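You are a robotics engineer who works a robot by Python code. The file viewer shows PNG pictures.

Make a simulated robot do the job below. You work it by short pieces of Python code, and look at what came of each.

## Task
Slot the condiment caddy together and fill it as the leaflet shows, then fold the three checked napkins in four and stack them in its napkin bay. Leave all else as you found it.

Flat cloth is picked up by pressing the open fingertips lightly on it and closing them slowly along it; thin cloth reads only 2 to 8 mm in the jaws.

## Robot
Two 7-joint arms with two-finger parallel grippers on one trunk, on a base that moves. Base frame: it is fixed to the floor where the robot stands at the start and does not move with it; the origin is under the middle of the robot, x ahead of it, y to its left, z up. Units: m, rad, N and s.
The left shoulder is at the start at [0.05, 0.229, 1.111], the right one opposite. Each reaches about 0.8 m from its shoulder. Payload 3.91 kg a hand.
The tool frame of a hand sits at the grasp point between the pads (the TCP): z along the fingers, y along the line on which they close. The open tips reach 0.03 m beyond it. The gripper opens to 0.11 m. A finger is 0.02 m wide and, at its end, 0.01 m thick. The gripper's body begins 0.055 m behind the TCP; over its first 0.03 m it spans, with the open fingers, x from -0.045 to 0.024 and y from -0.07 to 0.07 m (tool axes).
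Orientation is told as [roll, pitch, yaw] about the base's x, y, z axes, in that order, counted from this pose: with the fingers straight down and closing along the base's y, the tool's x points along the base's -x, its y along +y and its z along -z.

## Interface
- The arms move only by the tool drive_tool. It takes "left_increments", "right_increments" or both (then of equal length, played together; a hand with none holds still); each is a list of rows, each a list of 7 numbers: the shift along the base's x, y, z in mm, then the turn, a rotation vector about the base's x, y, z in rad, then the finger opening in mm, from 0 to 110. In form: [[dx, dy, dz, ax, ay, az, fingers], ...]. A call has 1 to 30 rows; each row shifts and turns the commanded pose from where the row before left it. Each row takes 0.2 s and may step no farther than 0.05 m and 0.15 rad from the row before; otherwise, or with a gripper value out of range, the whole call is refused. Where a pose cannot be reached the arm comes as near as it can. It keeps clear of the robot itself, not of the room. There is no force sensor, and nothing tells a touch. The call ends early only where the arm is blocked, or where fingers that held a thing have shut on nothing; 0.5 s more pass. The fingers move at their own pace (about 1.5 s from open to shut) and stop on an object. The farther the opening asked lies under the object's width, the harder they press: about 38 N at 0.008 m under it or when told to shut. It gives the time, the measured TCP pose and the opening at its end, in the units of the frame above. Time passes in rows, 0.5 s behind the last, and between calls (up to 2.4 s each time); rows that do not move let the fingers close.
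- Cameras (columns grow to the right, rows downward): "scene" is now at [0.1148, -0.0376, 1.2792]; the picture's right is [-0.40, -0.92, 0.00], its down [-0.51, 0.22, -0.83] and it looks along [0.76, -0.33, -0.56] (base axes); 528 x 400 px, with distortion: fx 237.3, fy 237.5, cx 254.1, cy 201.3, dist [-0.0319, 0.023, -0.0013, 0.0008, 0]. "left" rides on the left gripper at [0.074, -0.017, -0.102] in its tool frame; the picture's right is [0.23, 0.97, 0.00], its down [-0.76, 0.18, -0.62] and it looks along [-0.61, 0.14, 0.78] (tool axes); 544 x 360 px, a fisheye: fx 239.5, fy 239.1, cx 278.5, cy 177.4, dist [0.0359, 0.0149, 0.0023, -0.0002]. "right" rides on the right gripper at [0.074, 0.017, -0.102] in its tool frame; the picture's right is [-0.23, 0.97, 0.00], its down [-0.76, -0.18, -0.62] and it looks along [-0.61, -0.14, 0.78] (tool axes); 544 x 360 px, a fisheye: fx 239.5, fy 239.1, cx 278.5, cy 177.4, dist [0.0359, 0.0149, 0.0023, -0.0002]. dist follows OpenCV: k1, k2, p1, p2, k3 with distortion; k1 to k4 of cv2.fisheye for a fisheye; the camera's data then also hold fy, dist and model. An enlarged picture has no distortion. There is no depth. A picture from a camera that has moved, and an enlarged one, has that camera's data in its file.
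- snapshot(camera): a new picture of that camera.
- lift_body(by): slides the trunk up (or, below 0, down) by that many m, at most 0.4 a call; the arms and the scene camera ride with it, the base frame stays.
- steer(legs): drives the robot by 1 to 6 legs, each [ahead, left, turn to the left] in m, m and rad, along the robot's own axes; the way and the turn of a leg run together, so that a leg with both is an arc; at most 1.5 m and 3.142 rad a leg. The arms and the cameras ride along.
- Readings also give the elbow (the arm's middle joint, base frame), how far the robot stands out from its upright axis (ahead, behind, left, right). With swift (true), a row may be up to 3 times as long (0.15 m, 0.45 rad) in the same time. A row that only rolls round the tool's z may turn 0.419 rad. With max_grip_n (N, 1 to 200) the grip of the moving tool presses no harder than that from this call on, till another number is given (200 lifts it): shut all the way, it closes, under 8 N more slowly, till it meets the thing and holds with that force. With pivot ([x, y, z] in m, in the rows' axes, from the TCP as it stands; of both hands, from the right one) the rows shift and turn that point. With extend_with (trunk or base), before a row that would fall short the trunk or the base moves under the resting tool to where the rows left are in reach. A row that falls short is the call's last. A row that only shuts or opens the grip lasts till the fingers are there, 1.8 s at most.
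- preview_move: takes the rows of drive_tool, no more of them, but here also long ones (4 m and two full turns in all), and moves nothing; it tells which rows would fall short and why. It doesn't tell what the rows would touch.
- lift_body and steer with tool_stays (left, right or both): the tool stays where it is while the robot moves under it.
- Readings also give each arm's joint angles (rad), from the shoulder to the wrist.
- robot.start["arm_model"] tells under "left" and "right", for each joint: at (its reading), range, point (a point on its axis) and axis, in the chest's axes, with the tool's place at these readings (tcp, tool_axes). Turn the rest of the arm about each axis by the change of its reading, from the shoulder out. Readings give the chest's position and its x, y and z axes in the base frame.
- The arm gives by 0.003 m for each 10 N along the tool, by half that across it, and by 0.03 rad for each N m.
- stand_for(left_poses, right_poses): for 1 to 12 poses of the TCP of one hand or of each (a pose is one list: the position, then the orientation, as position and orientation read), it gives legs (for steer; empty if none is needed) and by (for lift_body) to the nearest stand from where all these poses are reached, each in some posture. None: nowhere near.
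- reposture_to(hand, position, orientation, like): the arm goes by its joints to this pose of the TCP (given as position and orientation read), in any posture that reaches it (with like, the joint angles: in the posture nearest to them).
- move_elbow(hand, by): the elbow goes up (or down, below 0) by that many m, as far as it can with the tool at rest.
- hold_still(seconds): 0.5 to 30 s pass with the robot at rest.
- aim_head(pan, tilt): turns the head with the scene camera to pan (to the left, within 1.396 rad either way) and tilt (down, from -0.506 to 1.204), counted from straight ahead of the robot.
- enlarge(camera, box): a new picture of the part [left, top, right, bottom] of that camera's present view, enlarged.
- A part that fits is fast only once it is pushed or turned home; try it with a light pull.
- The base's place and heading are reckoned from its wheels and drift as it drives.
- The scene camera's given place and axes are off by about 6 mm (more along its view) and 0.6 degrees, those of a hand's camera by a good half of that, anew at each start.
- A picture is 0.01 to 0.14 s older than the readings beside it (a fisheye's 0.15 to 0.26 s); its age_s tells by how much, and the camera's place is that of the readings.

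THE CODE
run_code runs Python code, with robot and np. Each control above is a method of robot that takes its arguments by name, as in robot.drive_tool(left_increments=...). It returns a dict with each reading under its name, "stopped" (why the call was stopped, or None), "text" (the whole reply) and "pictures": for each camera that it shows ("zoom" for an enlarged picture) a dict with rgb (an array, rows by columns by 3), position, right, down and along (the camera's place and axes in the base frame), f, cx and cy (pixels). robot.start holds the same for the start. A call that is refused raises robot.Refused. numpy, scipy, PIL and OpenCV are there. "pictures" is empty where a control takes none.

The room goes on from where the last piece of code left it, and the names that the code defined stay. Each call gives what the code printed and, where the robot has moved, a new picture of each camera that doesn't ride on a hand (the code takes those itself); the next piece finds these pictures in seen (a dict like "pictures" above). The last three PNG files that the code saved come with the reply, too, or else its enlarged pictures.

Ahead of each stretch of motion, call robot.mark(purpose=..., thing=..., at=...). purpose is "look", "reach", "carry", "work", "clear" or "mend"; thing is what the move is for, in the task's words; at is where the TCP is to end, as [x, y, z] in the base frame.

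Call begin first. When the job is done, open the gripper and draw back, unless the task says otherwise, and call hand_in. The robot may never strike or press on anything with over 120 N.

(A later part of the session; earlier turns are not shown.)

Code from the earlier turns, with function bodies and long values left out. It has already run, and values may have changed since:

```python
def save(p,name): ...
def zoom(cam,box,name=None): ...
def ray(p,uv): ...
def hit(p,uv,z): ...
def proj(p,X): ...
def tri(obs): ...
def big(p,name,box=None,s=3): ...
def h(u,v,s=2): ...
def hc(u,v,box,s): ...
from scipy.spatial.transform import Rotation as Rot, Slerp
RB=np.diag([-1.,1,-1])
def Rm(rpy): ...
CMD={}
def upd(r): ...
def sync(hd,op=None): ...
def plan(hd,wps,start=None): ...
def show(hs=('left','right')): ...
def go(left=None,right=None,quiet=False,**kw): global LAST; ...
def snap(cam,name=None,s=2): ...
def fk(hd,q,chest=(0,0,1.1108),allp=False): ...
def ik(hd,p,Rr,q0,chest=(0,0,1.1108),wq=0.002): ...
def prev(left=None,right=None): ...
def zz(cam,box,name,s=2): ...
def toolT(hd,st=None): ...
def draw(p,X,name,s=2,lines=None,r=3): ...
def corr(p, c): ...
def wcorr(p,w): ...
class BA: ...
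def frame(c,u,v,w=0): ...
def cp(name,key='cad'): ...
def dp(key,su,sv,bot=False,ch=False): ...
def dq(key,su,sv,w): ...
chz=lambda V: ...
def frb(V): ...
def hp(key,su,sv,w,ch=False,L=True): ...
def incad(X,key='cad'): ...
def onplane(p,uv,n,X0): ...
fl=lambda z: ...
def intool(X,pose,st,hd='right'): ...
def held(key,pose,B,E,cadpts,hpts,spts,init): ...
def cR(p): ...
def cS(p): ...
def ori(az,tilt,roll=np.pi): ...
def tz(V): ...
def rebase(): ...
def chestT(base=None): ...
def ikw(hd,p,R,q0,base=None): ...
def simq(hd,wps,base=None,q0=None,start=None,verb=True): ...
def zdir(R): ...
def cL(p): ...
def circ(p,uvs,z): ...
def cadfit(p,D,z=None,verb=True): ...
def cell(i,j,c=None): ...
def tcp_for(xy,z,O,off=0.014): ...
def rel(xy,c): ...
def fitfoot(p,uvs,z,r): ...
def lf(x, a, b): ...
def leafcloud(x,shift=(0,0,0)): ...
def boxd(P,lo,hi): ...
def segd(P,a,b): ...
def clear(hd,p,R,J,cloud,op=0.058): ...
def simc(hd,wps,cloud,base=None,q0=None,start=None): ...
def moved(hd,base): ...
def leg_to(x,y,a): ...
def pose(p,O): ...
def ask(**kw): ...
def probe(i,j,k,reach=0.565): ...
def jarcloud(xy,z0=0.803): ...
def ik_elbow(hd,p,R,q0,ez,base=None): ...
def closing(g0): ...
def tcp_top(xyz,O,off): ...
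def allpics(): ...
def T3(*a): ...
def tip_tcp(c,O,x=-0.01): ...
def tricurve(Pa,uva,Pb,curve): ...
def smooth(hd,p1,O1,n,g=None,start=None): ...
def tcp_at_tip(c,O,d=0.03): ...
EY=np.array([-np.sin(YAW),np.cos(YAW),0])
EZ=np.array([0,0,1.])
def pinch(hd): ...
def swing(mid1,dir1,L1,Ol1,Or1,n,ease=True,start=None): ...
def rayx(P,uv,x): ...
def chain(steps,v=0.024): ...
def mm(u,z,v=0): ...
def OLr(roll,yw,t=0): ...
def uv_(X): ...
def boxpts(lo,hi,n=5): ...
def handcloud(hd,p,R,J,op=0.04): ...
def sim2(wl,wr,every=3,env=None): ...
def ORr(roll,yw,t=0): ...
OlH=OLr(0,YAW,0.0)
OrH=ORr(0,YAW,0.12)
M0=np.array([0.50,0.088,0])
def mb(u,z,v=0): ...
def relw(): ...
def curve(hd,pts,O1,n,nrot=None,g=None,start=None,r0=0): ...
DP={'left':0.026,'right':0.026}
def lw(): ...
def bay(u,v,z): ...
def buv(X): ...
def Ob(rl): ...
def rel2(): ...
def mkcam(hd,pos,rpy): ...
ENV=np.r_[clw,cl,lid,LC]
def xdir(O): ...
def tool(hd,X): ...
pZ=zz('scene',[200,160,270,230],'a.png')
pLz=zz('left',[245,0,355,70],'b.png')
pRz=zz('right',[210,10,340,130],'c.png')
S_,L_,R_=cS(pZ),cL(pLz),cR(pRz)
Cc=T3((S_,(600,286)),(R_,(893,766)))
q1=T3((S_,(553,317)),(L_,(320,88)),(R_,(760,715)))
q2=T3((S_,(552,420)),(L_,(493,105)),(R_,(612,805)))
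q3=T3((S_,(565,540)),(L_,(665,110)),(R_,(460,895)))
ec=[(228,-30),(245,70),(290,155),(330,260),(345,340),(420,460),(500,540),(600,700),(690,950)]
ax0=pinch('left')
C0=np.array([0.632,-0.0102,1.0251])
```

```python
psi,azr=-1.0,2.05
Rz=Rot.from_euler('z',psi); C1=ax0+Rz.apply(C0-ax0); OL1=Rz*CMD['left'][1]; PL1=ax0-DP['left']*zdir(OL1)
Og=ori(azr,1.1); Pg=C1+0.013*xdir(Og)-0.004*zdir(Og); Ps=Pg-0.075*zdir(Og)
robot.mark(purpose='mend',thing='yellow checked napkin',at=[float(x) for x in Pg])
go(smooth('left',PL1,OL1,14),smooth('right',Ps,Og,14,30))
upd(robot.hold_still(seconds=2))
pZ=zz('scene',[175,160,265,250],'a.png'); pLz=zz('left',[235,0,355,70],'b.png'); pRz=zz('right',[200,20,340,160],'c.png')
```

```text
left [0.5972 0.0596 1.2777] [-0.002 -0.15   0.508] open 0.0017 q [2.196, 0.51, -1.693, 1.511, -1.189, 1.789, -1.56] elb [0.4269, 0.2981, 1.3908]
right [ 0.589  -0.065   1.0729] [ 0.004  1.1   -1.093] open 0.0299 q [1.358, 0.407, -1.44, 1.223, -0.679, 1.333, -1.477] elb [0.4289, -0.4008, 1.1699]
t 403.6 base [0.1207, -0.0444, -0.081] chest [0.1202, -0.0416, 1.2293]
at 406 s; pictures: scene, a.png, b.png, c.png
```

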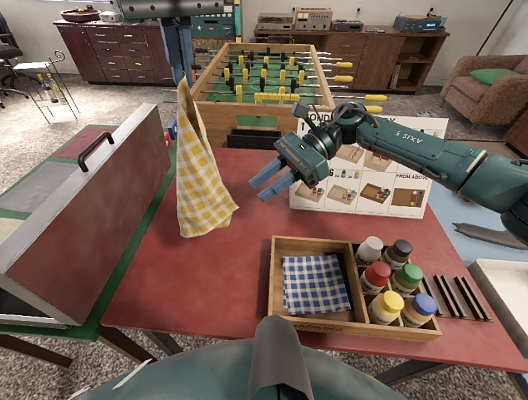

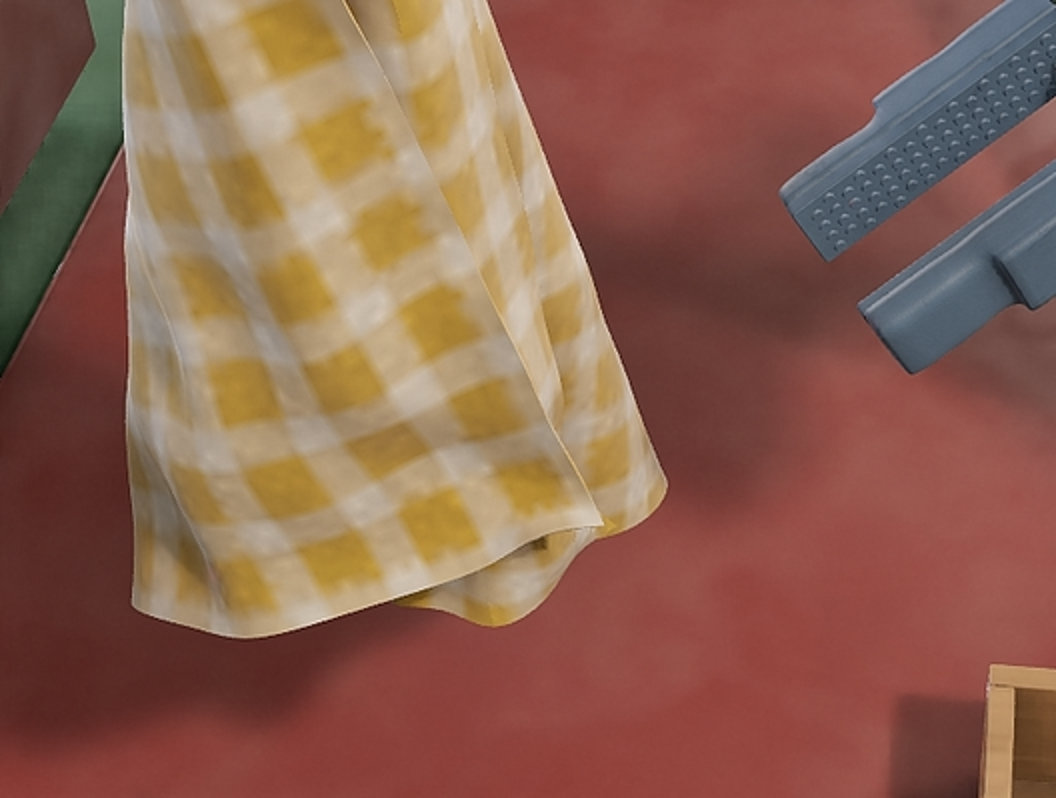

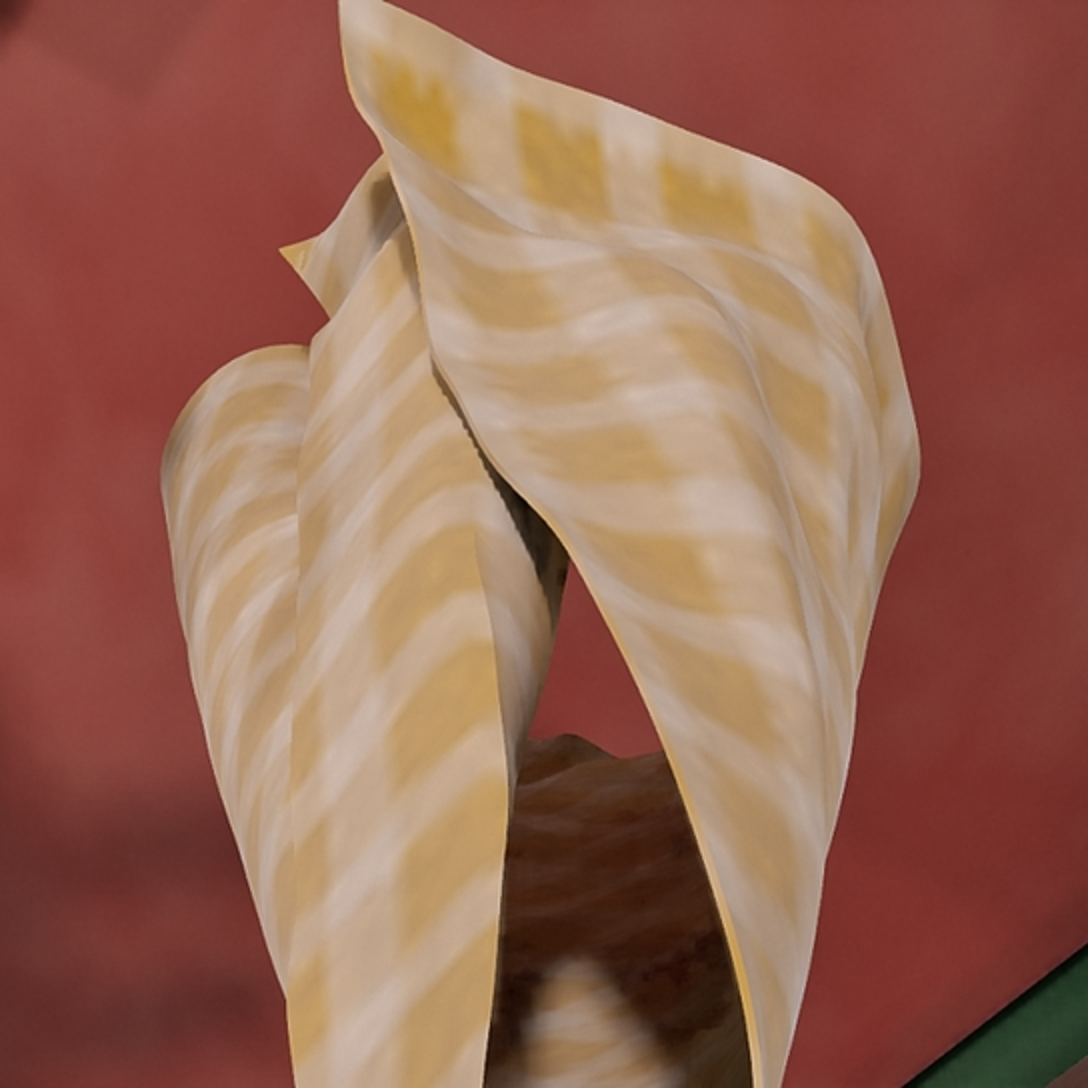

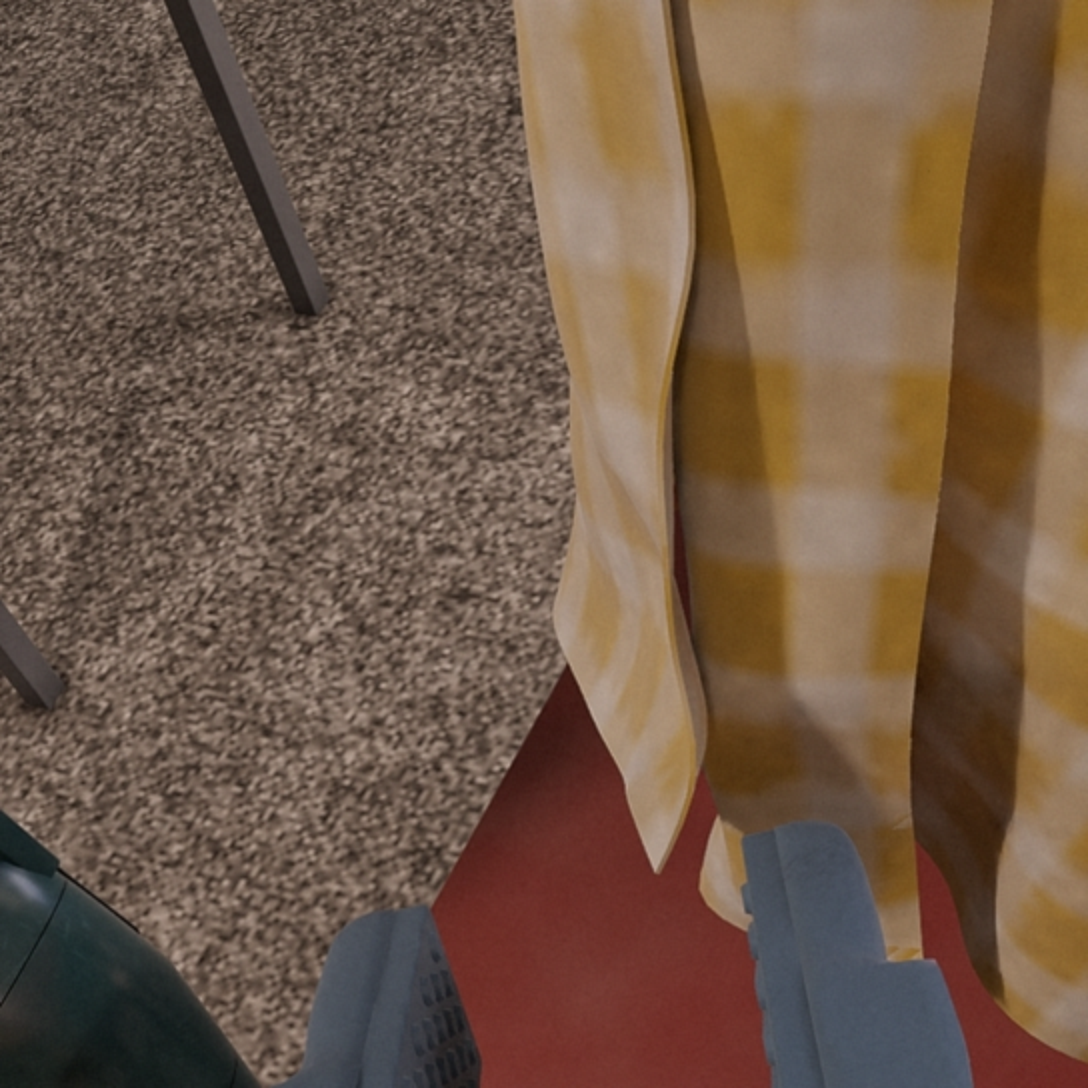

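```python
S_,L_,R_=cS(pZ),cL(pLz),cR(pRz)
Cc,e=T3((S_,(603,526)),(R_,(658,873))); print('corner',Cc,e,tool('right',Cc))
sc=[(603,526),(565,450),(520,365),(475,260),(420,150),(370,50)]
for q in [(695,770),(672,620),(662,480),(690,280)]:
    X,e,k=tricurve(R_,q,S_,sc); print('edge',q,tool('right',X),e,k)
ic=[(280,247),(330,315),(312,340),(300,500),(297,650),(292,800)]
for q in [(920,950),(912,760),(925,600),(945,420)]:
    X,e,k=tricurve(R_,q,L_,ic); print('inner edge',q,tool('right',X),e,k)
ic2=[(385,155),(405,225),(430,350),(470,440),(520,520)]
for q in [(706,770),(700,660),(680,500)]:
    X,e,k=tricurve(R_,q,L_,ic2); print('inner near',q,tool('right',X),e,k)
print('sq',tool('right',T3((S_,(533,483)),(L_,(420,110)))[0]),tool('right',T3((S_,(440,520)),(L_,(562,160)))[0]))
```

```text
corner [0.5526 0.01   0.9992] [0.0021, 0.0021] [-0.0279  0.0017  0.1077]
edge (695, 770) [-0.0137  0.0089  0.1051] [0.0001, 0.0001] [577.6667 475.3333]
edge (672, 620) [0.0092 0.01   0.0996] [0.0001, 0.0001] [544.375  411.0417]
edge (662, 480) [0.0272 0.0124 0.095 ] [0.0001, 0.0001] [514.375 351.875]
edge (690, 280) [0.048  0.0198 0.0883] [0.0001, 0.0001] [475. 260.]
inner edge (920, 950) [-0.0532  0.0373  0.1102] [0.0001, 0.0001] [309. 380.]
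inner edge (912, 760) [-0.0136  0.0378  0.0928] [0.0, 0.0] [304.5 440. ]
inner edge (925, 600) [0.0105 0.0403 0.0825] [0.0, 0.0] [300. 500.]
inner edge (945, 420) [0.0315 0.0433 0.0742] [0.0001, 0.0001] [298.625 568.75 ]
inner near (706, 770) [-0.013   0.0106  0.1026] [0.0001, 0.0001] [406.0417 230.2083]
inner near (700, 660) [0.0046 0.0128 0.0962] [0.0, 0.0] [414.375 271.875]
inner near (680, 500) [0.0265 0.0142 0.0875] [0.0001, 0.0001] [422.7083 313.5417]
sq [-0.0015 -0.0007  0.1041] [ 0.0058 -0.0004  0.1239]
at 406 s; pictures: none, as the robot has not moved
```

```python
print(T3((S_,(533,483)),(L_,(420,110))),T3((S_,(533,483)),(L_,(420,110)),(R_,(655,770))),T3((L_,(420,110)),(R_,(655,770))))
print([p.get('age_s') for p in (pZ,pLz,pRz)])
upd(robot.hold_still(seconds=1.3))
pZ=zz('scene',[175,160,265,250],'a.png'); pLz=zz('left',[215,0,355,60],'b.png'); pRz=zz('right',[200,20,340,160],'c.png')
```

```text
(array([0.5464, 0.0167, 1.0243]), [0.0081, 0.0081]) (array([0.5503, 0.0167, 1.0157]), [0.0095, 0.0078, 0.0028]) (array([0.551 , 0.0108, 1.0172]), [0.003, 0.003])
[0.019, 0.229, 0.165]
at 409 s; pictures: scene, a.png, b.png, c.png
```

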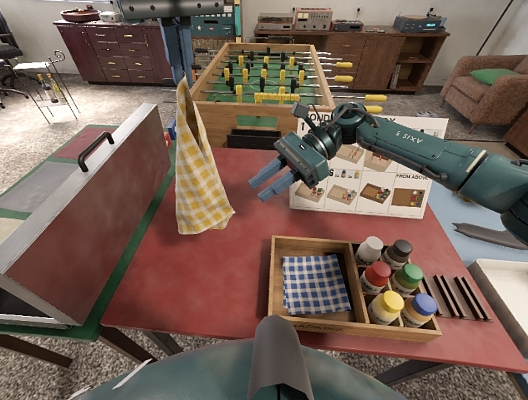

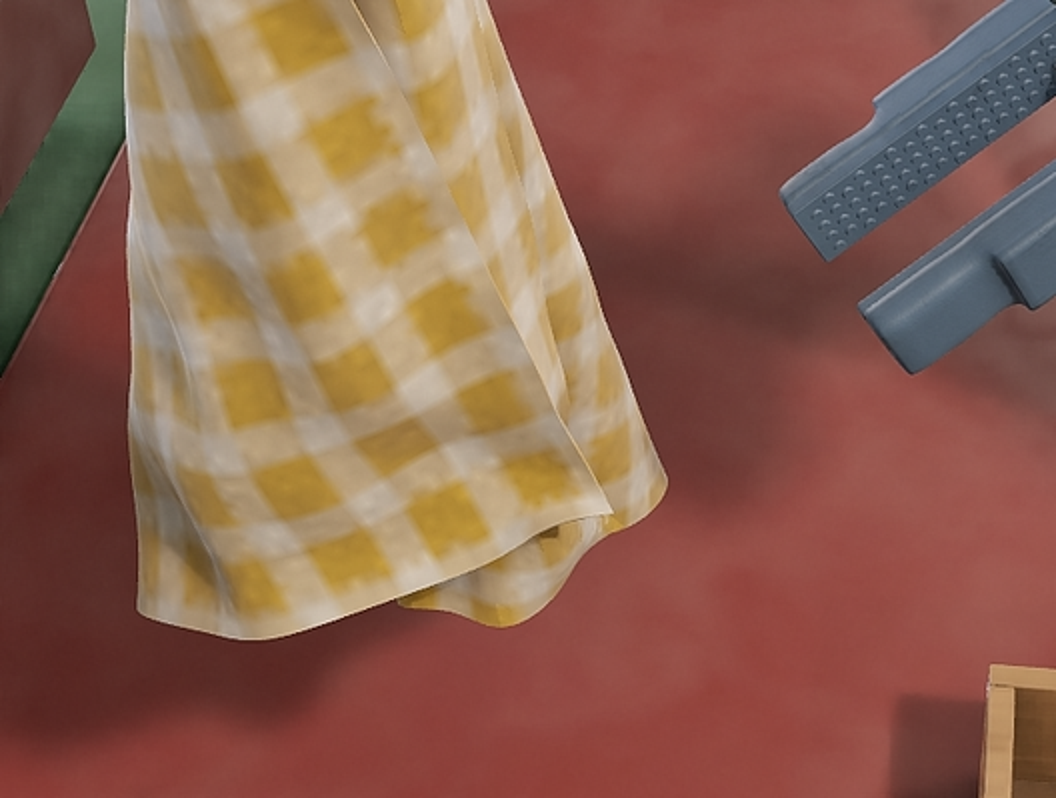

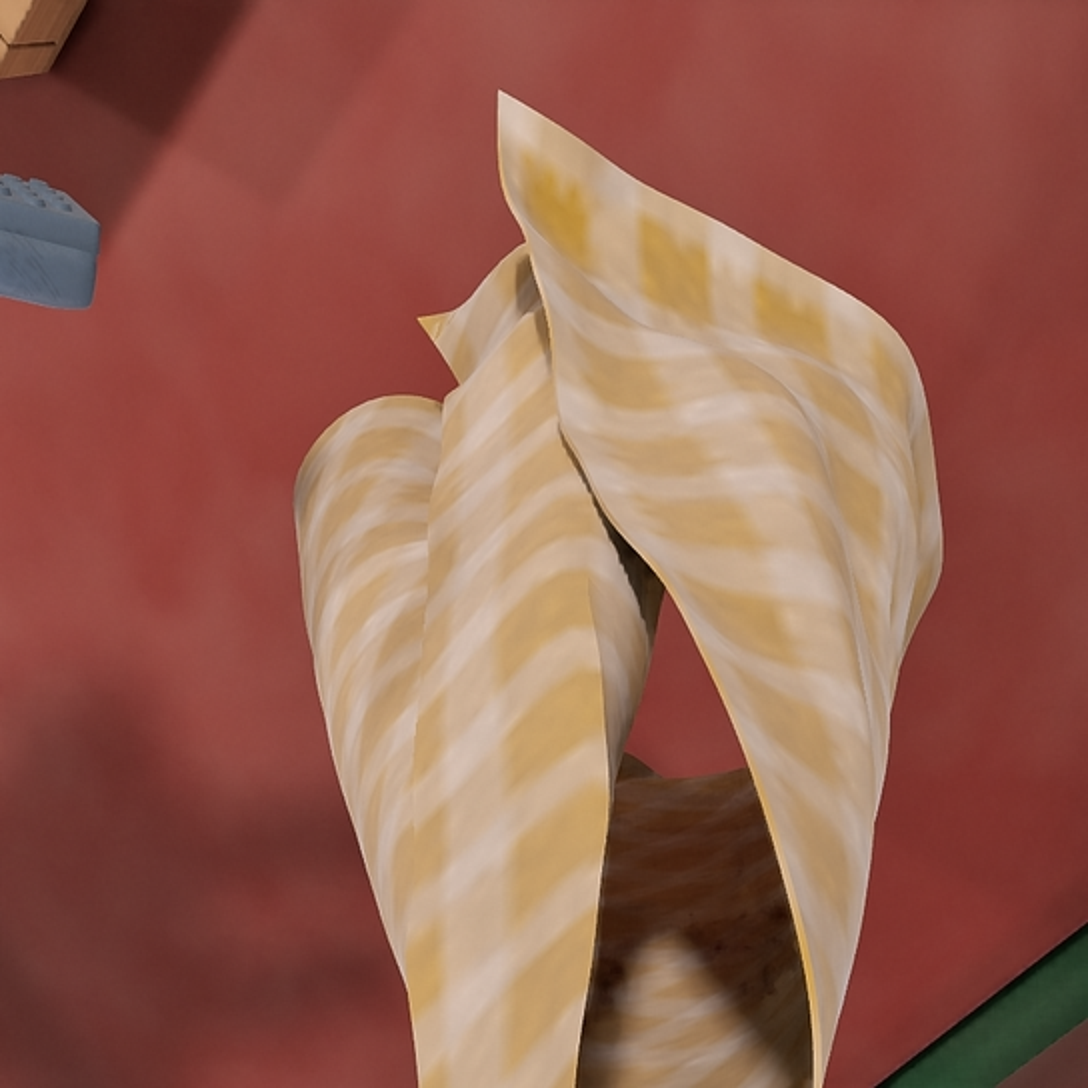

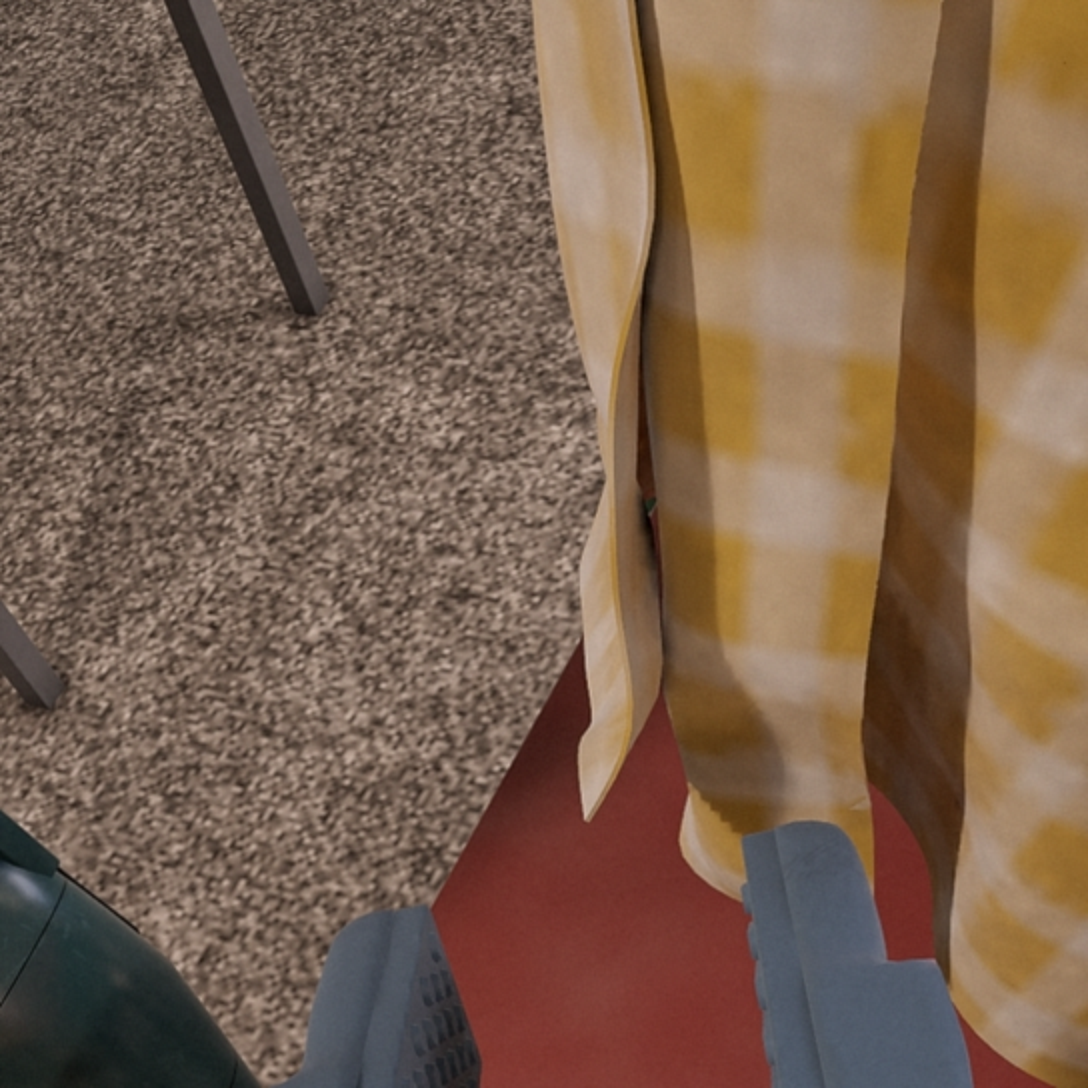

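```python
upd(robot.hold_still(seconds=4))
pZ=zz('scene',[175,160,265,250],'a.png'); pLz=zz('left',[215,0,355,60],'b.png'); pRz=zz('right',[200,20,340,160],'c.png')
```

```text
at 414 s; pictures: scene, a.png, b.png, c.png
```

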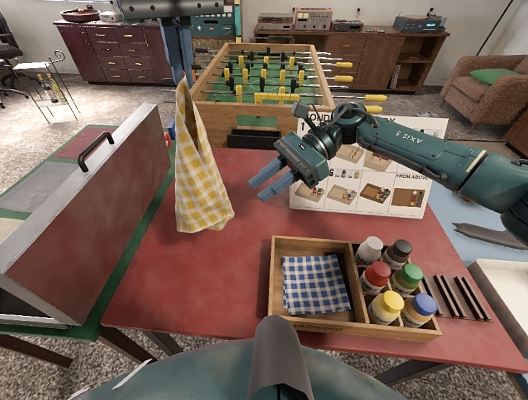

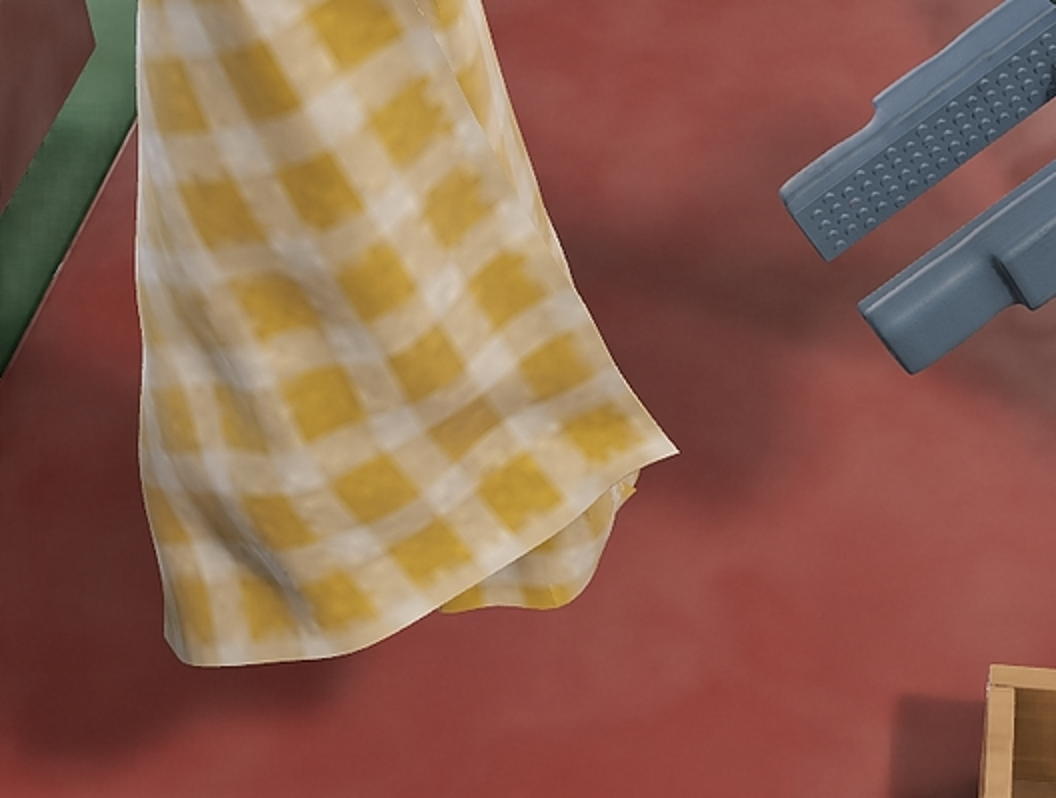

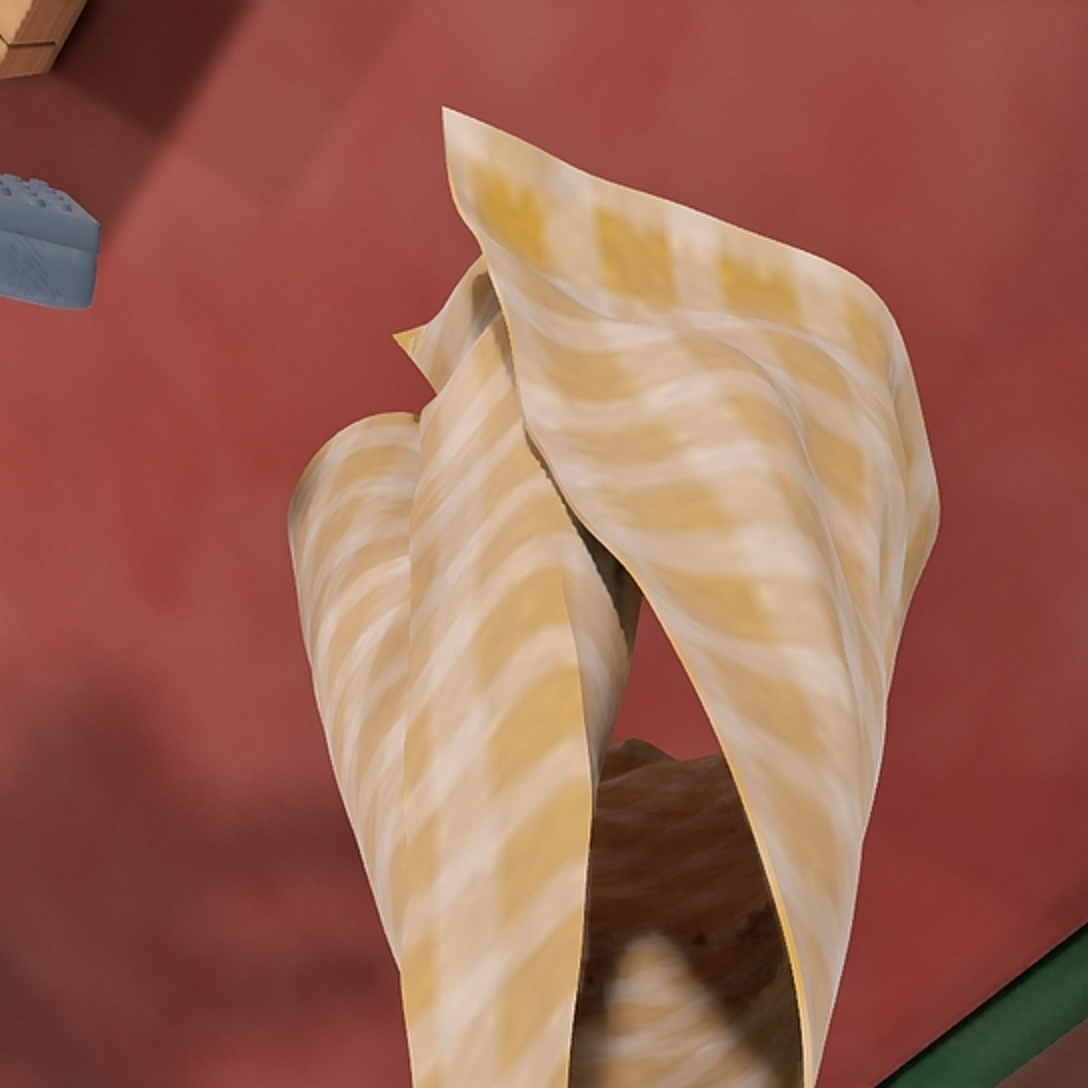

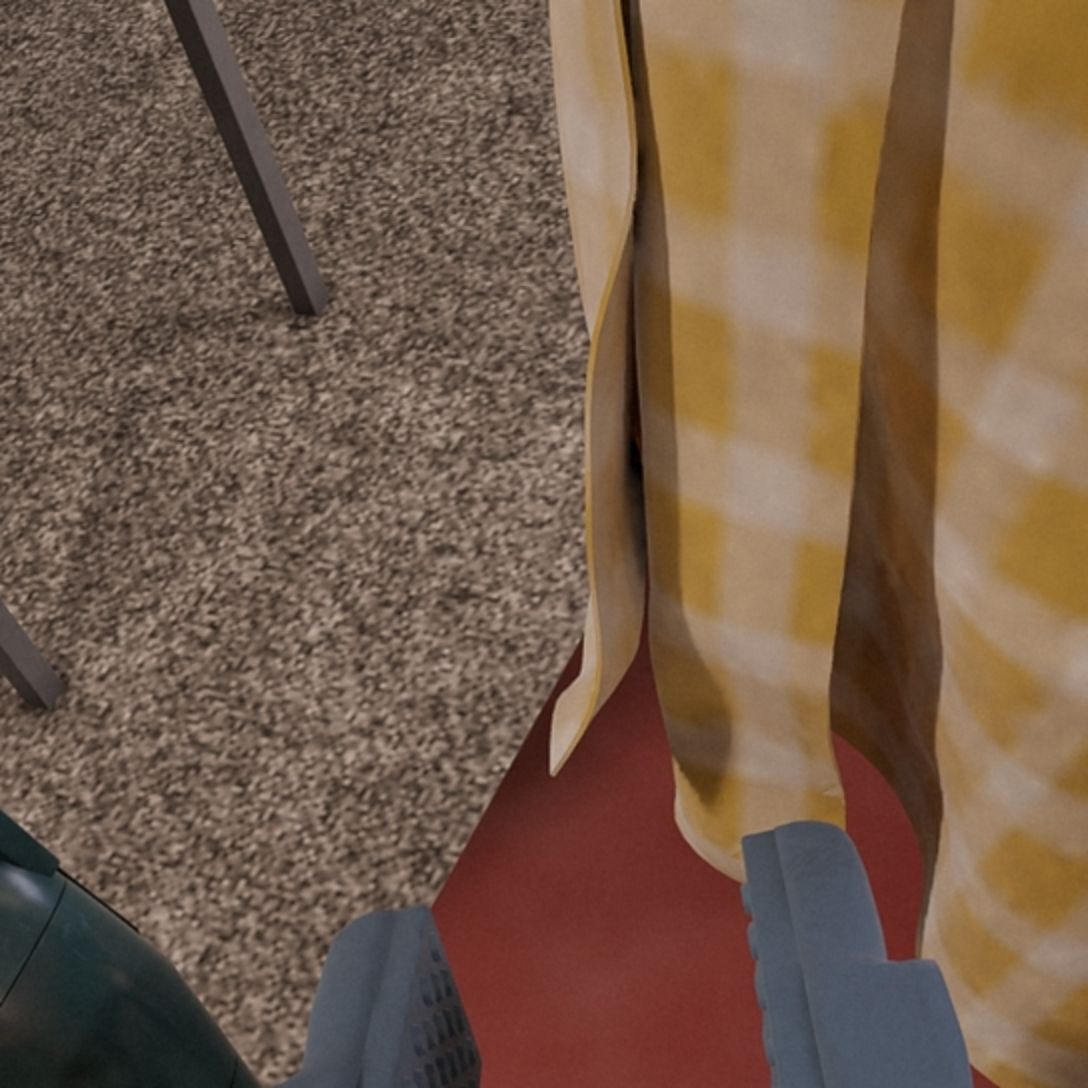

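```python
S_,L_,R_=cS(pZ),cL(pLz),cR(pRz)
for l,r in [((499,92),(588,822)),((443,107),(553,776)),((470,100),(600,825))]:
    X,e=T3((L_,l),(R_,r)); print(X,e,tool('right',X))
for s,r in [((603,526),(658,873)),((611,513),(588,822)),((679,452),(553,776)),((640,490),(600,825))]:
    X,e=T3((S_,s),(R_,r)); print(X,e,tool('right',X))
X,e=T3((S_,(640,490)),(R_,(600,825)),(L_,(470,100))); print(X,e,tool('right',X)); print(tool('right',C1))
print(tool('right',hit(R_,h(600,825),1.02)))
```

```text
[0.5436 0.0002 1.0165] [0.0041, 0.0041] [-0.0146 -0.0107  0.0956]
[ 0.5481 -0.0059  1.0365] [0.0021, 0.0021] [-0.0002 -0.0095  0.0799]
[ 0.5473 -0.0025  1.0204] [0.0042, 0.0042] [-0.013  -0.0087  0.0903]
[0.5526 0.01   0.9992] [0.0021, 0.0021] [-0.0279  0.0017  0.1077]
[0.5452 0.0069 1.0128] [0.0016, 0.0016] [-0.0155 -0.0063  0.102 ]
[ 0.5478 -0.0056  1.0337] [0.0026, 0.0026] [-0.0025 -0.0096  0.0816]
[0.5492 0.0019 1.0175] [0.0001, 0.0001] [-0.0141 -0.005   0.0943]
[ 0.547  -0.0009  1.0196] [0.0024, 0.0035, 0.0052] [-0.013  -0.0082  0.092 ]
[-0.012  -0.0001  0.0818]
[-0.0128 -0.0046  0.0915]
at 414 s; pictures: none, as the robot has not moved
```

```python
Og=CMD['right'][1]
def ydir(O): return O.apply(RB[:,1])
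d=0.080*zdir(Og)-0.006*ydir(Og)+0.001*xdir(Og)
go(right=[dict(d=d*f,n=1) for f in (0.25,0.3,0.22,0.14,0.09)])
pZ=zz('scene',[185,160,275,250],'a.png'); pLz=zz('left',[215,0,355,60],'b.png'); pRz=zz('right',[215,70,335,190],'c.png')
```

```text
right [ 0.5501 -0.0037  1.0365] [ 0.007  1.097 -1.089] open 0.0299 q [1.304, 0.342, -1.503, 1.349, -0.728, 1.133, -1.429] elb [0.433, -0.382, 1.1508]
t 415.9 base [0.1207, -0.0444, -0.081] chest [0.1201, -0.0416, 1.2286]
at 417 s; pictures: scene, a.png, b.png, c.png
```

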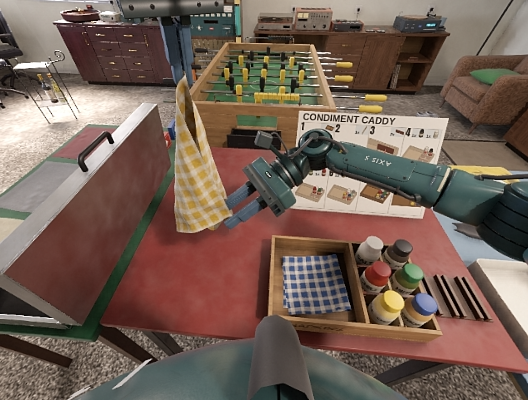

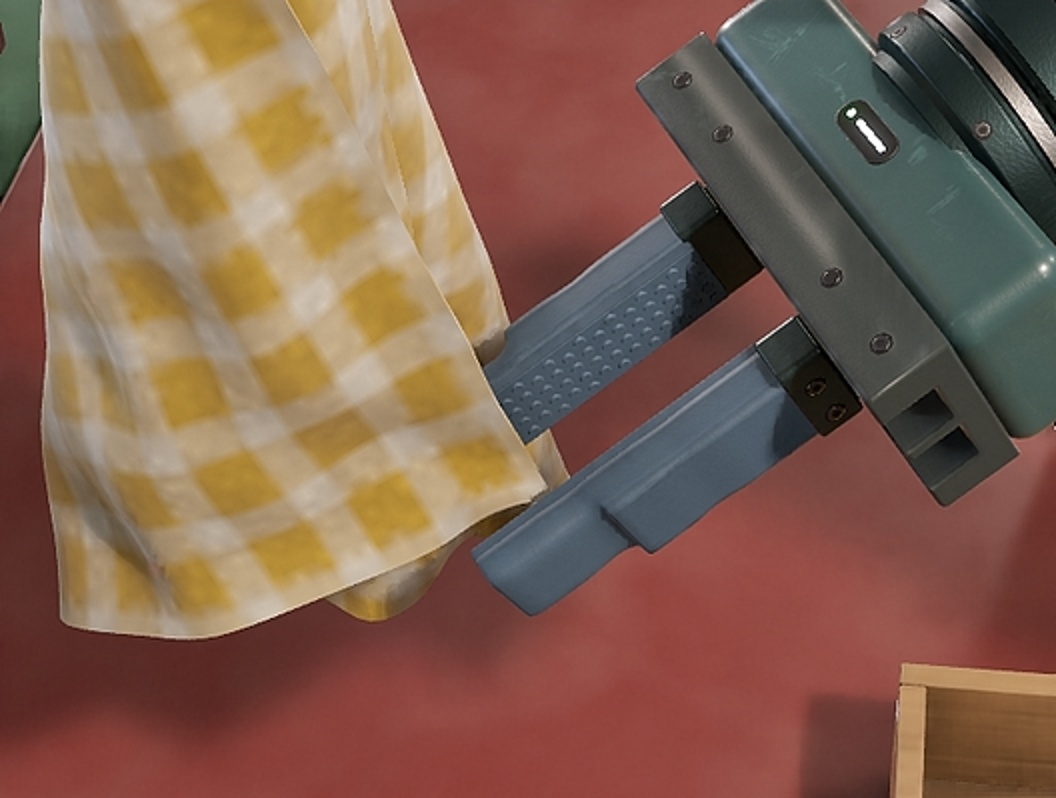

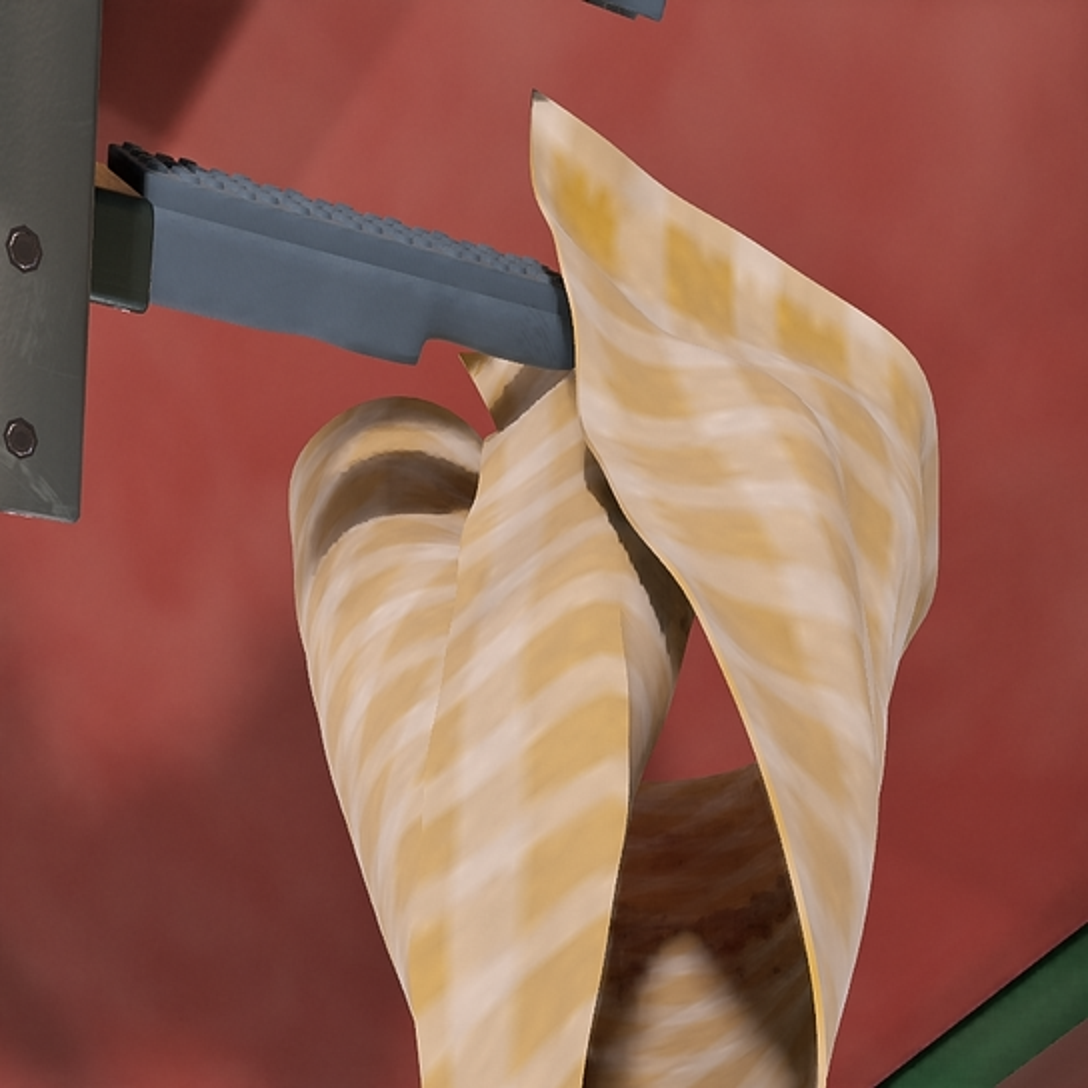

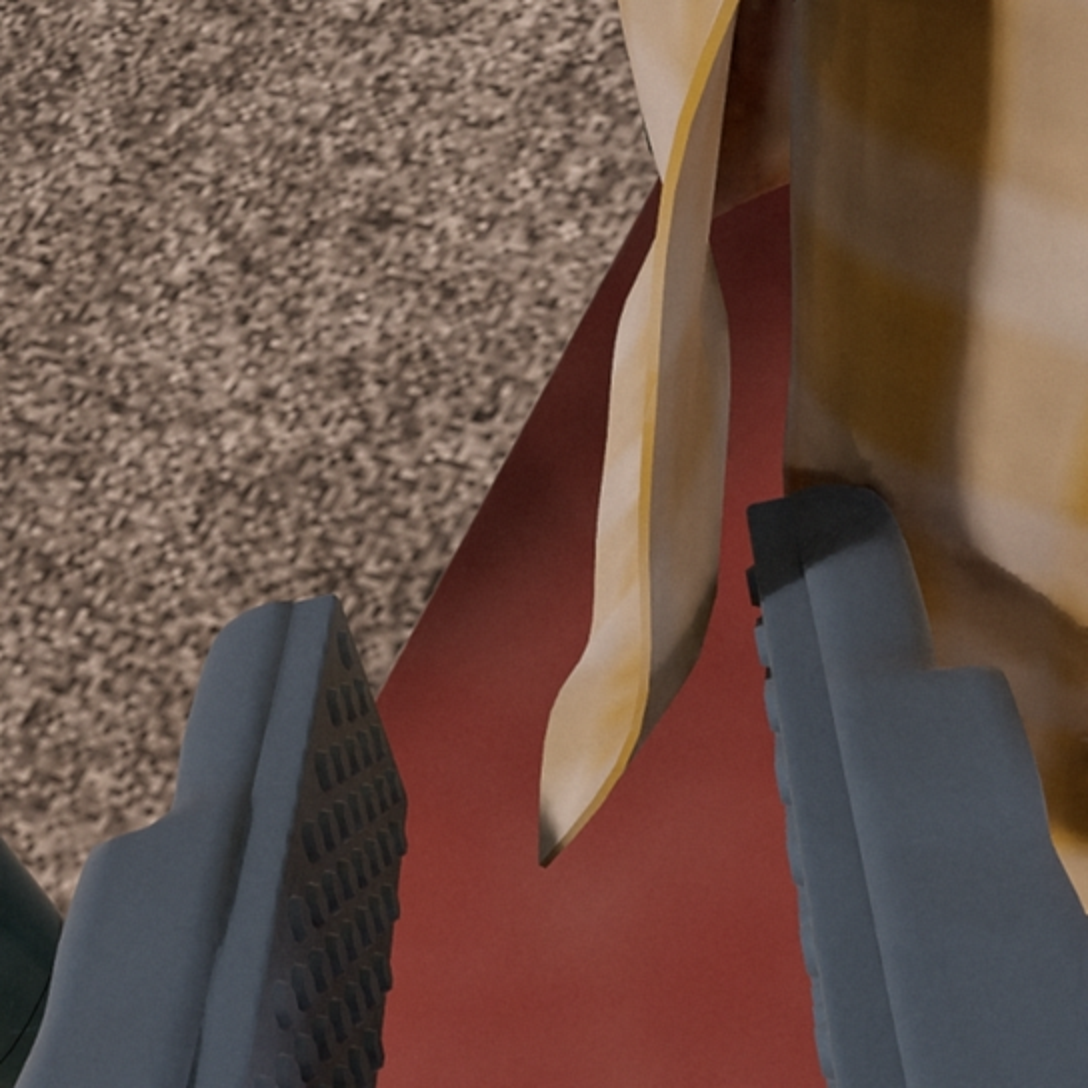

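```python
print(tool('right',T3((cS(pZ),(547,488)),(cR(pRz),(543,866)),(cL(pLz),(535,90)))[0]))
go(right=[dict(d=0.007*zdir(Og)+0.002*ydir(Og),n=1),dict(g=0,n=1)])
pZ=zz('scene',[185,160,275,250],'a.png'); pRz=zz('right',[215,70,335,190],'c.png')
```

```text
[-0.0045 -0.0063  0.0135]
right [0.5491 0.0025 1.0341] [ 0.     1.102 -1.094] open 0.0018 q [1.299, 0.326, -1.504, 1.339, -0.728, 1.126, -1.429] elb [0.4339, -0.377, 1.149]
t 418.8 base [0.1207, -0.0444, -0.081] chest [0.1201, -0.0415, 1.2286]
at 419 s; pictures: scene, a.png, c.png
```

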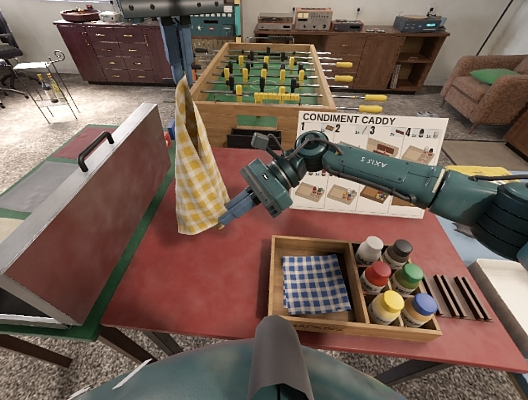

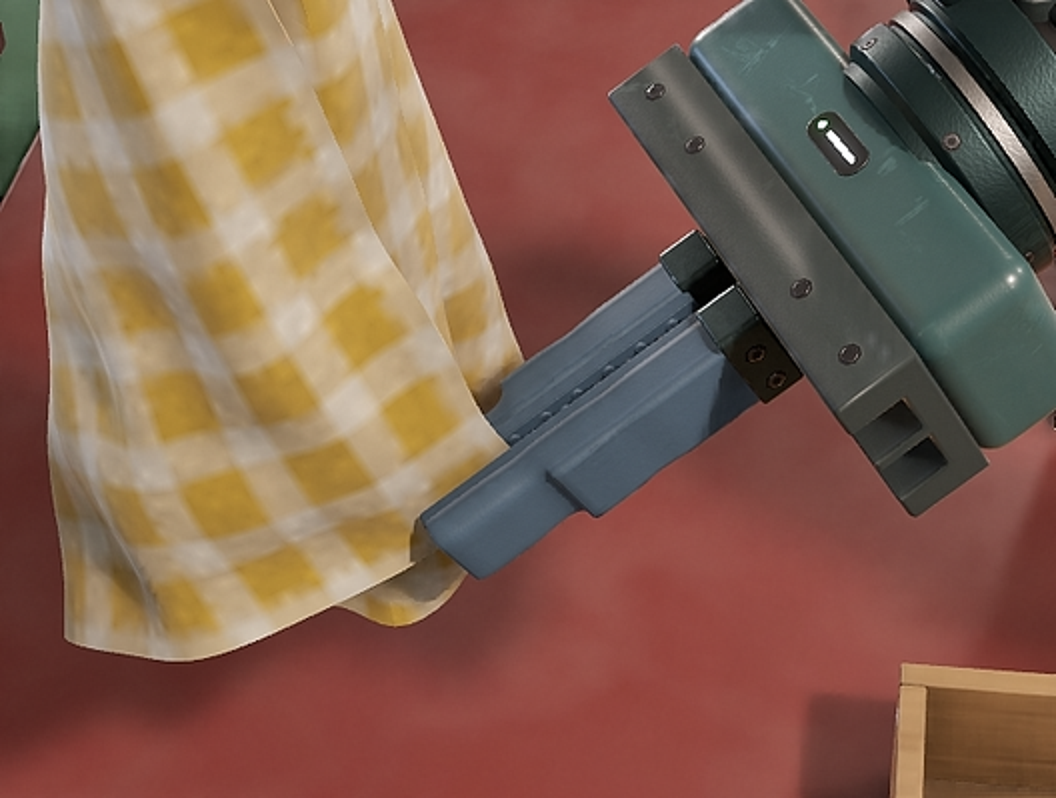

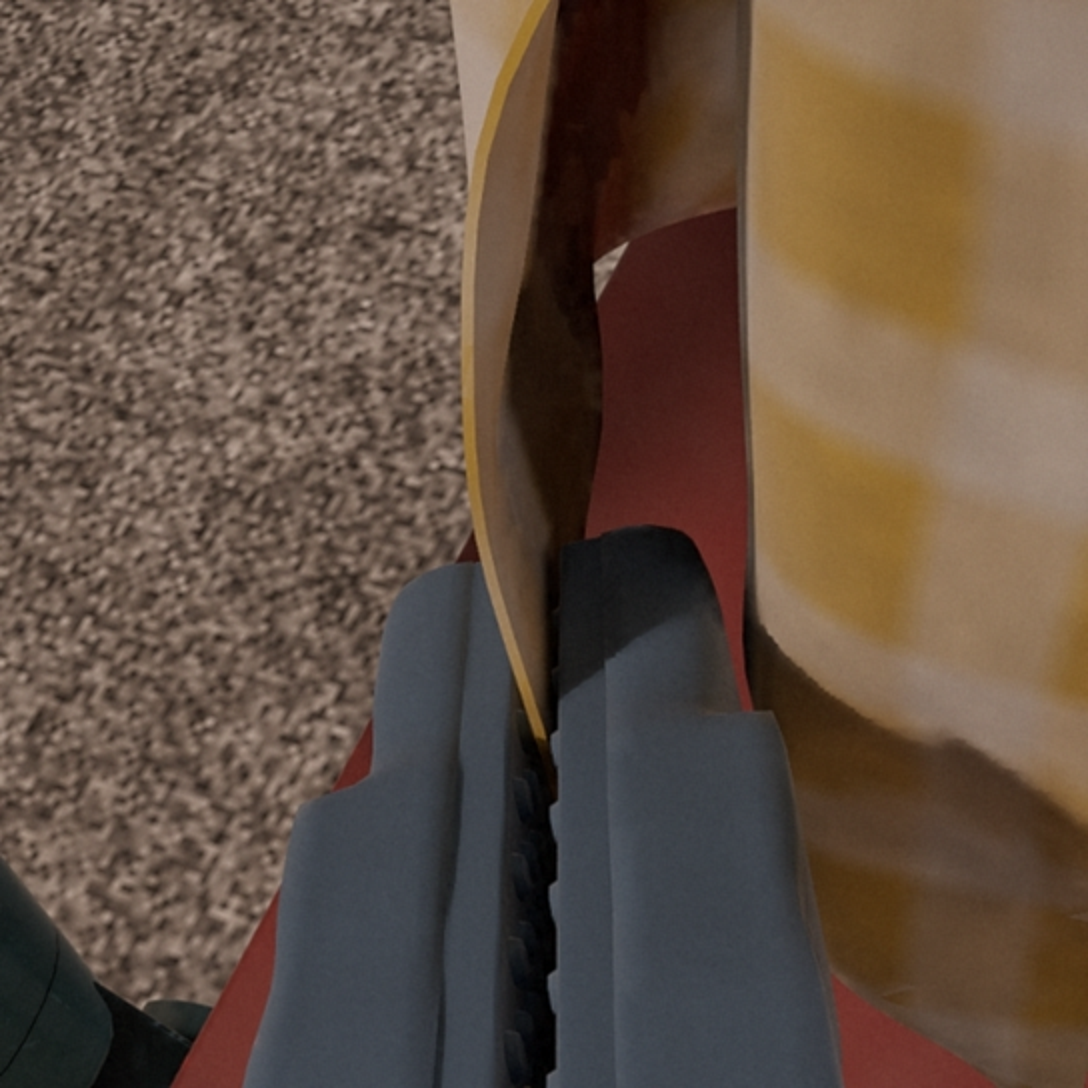

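```python
DP['right']=0.020
a,b=pinch('left'),pinch('right'); print(a,b,np.linalg.norm(a-b))
WL,WR=swing(M0+EZ*1.15+EY*0.004,EY,0.256,OlH,OrH,14)
print(max(np.linalg.norm(r[3:6]) for r in plan('left',WL)[0]+plan('right',WR)[0]))
sim2(WL,WR,3,ENV)
print(robot.preview_move(left_increments=plan('left',WL)[0],right_increments=plan('right',WR)[0])['text'])
```

```text
[0.6   0.06  1.255] [0.5402 0.0211 1.0249] 0.24092263186119228
0.10152647427087683
3 L [0.587 0.093 1.272] [ 2.2  0.6 -1.7  1.6 -1.2  1.8 -1.4] R [ 0.535 -0.012  1.045] [ 1.4  0.4 -1.6  1.5 -0.8  1.  -1.2] err 0.0 hh 0.086 fing Lenv 0.215 upper Renv 0.167 box
6 L [0.567 0.143 1.254] [ 2.2  0.8 -1.8  1.7 -1.2  1.8 -1.2] R [ 0.518 -0.033  1.071] [ 1.7  0.5 -1.7  1.7 -1.   1.  -0.8] err 0.0 hh 0.104 fing Lenv 0.210 fing Renv 0.185 fing
9 L [0.543 0.187 1.221] [ 2.2  1.  -1.8  1.9 -1.2  1.8 -1. ] R [ 0.504 -0.045  1.112] [ 1.9  0.4 -1.8  1.8 -1.   1.1 -0.5] err 0.0 hh 0.069 cam Lenv 0.170 fing Renv 0.207 fing
12 L [0.519 0.212 1.188] [ 2.2  1.1 -1.9  2.  -1.2  1.7 -0.8] R [ 0.495 -0.043  1.152] [ 2.1  0.3 -1.8  1.8 -1.   1.2 -0.2] err 0.0 hh 0.050 cam Lenv 0.133 fing Renv 0.244 fing
14 L [0.509 0.22  1.172] [ 2.2  1.2 -1.9  2.1 -1.2  1.7 -0.7] R [ 0.491 -0.038  1.17 ] [ 2.2  0.2 -1.8  1.8 -1.   1.3 -0.2] err 0.0 hh 0.047 cam Lenv 0.117 fing Renv 0.280 fing
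every row is in reach
at 420 s; pictures: scene
```

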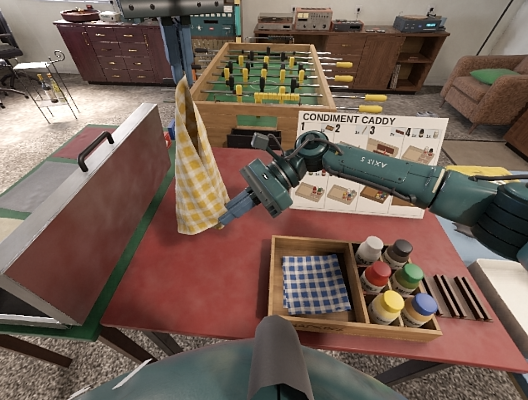

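```python
robot.mark(purpose='work',thing='yellow checked napkin',at=[0.509,0.22,1.172])
go(WL,WR)
pZ=zz('scene',[70,140,290,310],'a.png'); pL=snap('left','b.png'); pR=snap('right','c.png')
```

```text
left [0.5087 0.2201 1.1725] [-0.005 -0.002  1.503] open 0.0017 q [2.243, 1.169, -1.888, 2.059, -1.208, 1.721, -0.682] elb [0.3219, 0.4511, 1.3101]
right [ 0.492  -0.0411  1.17  ] [ 0.003  0.127 -1.642] open 0.0017 q [2.168, 0.244, -1.801, 1.768, -0.993, 1.283, -0.173] elb [0.402, -0.35, 1.3969]
t 423.7 base [0.1207, -0.0444, -0.081] chest [0.1202, -0.0417, 1.229]
at 425 s; pictures: scene, a.png, b.png, c.png
```

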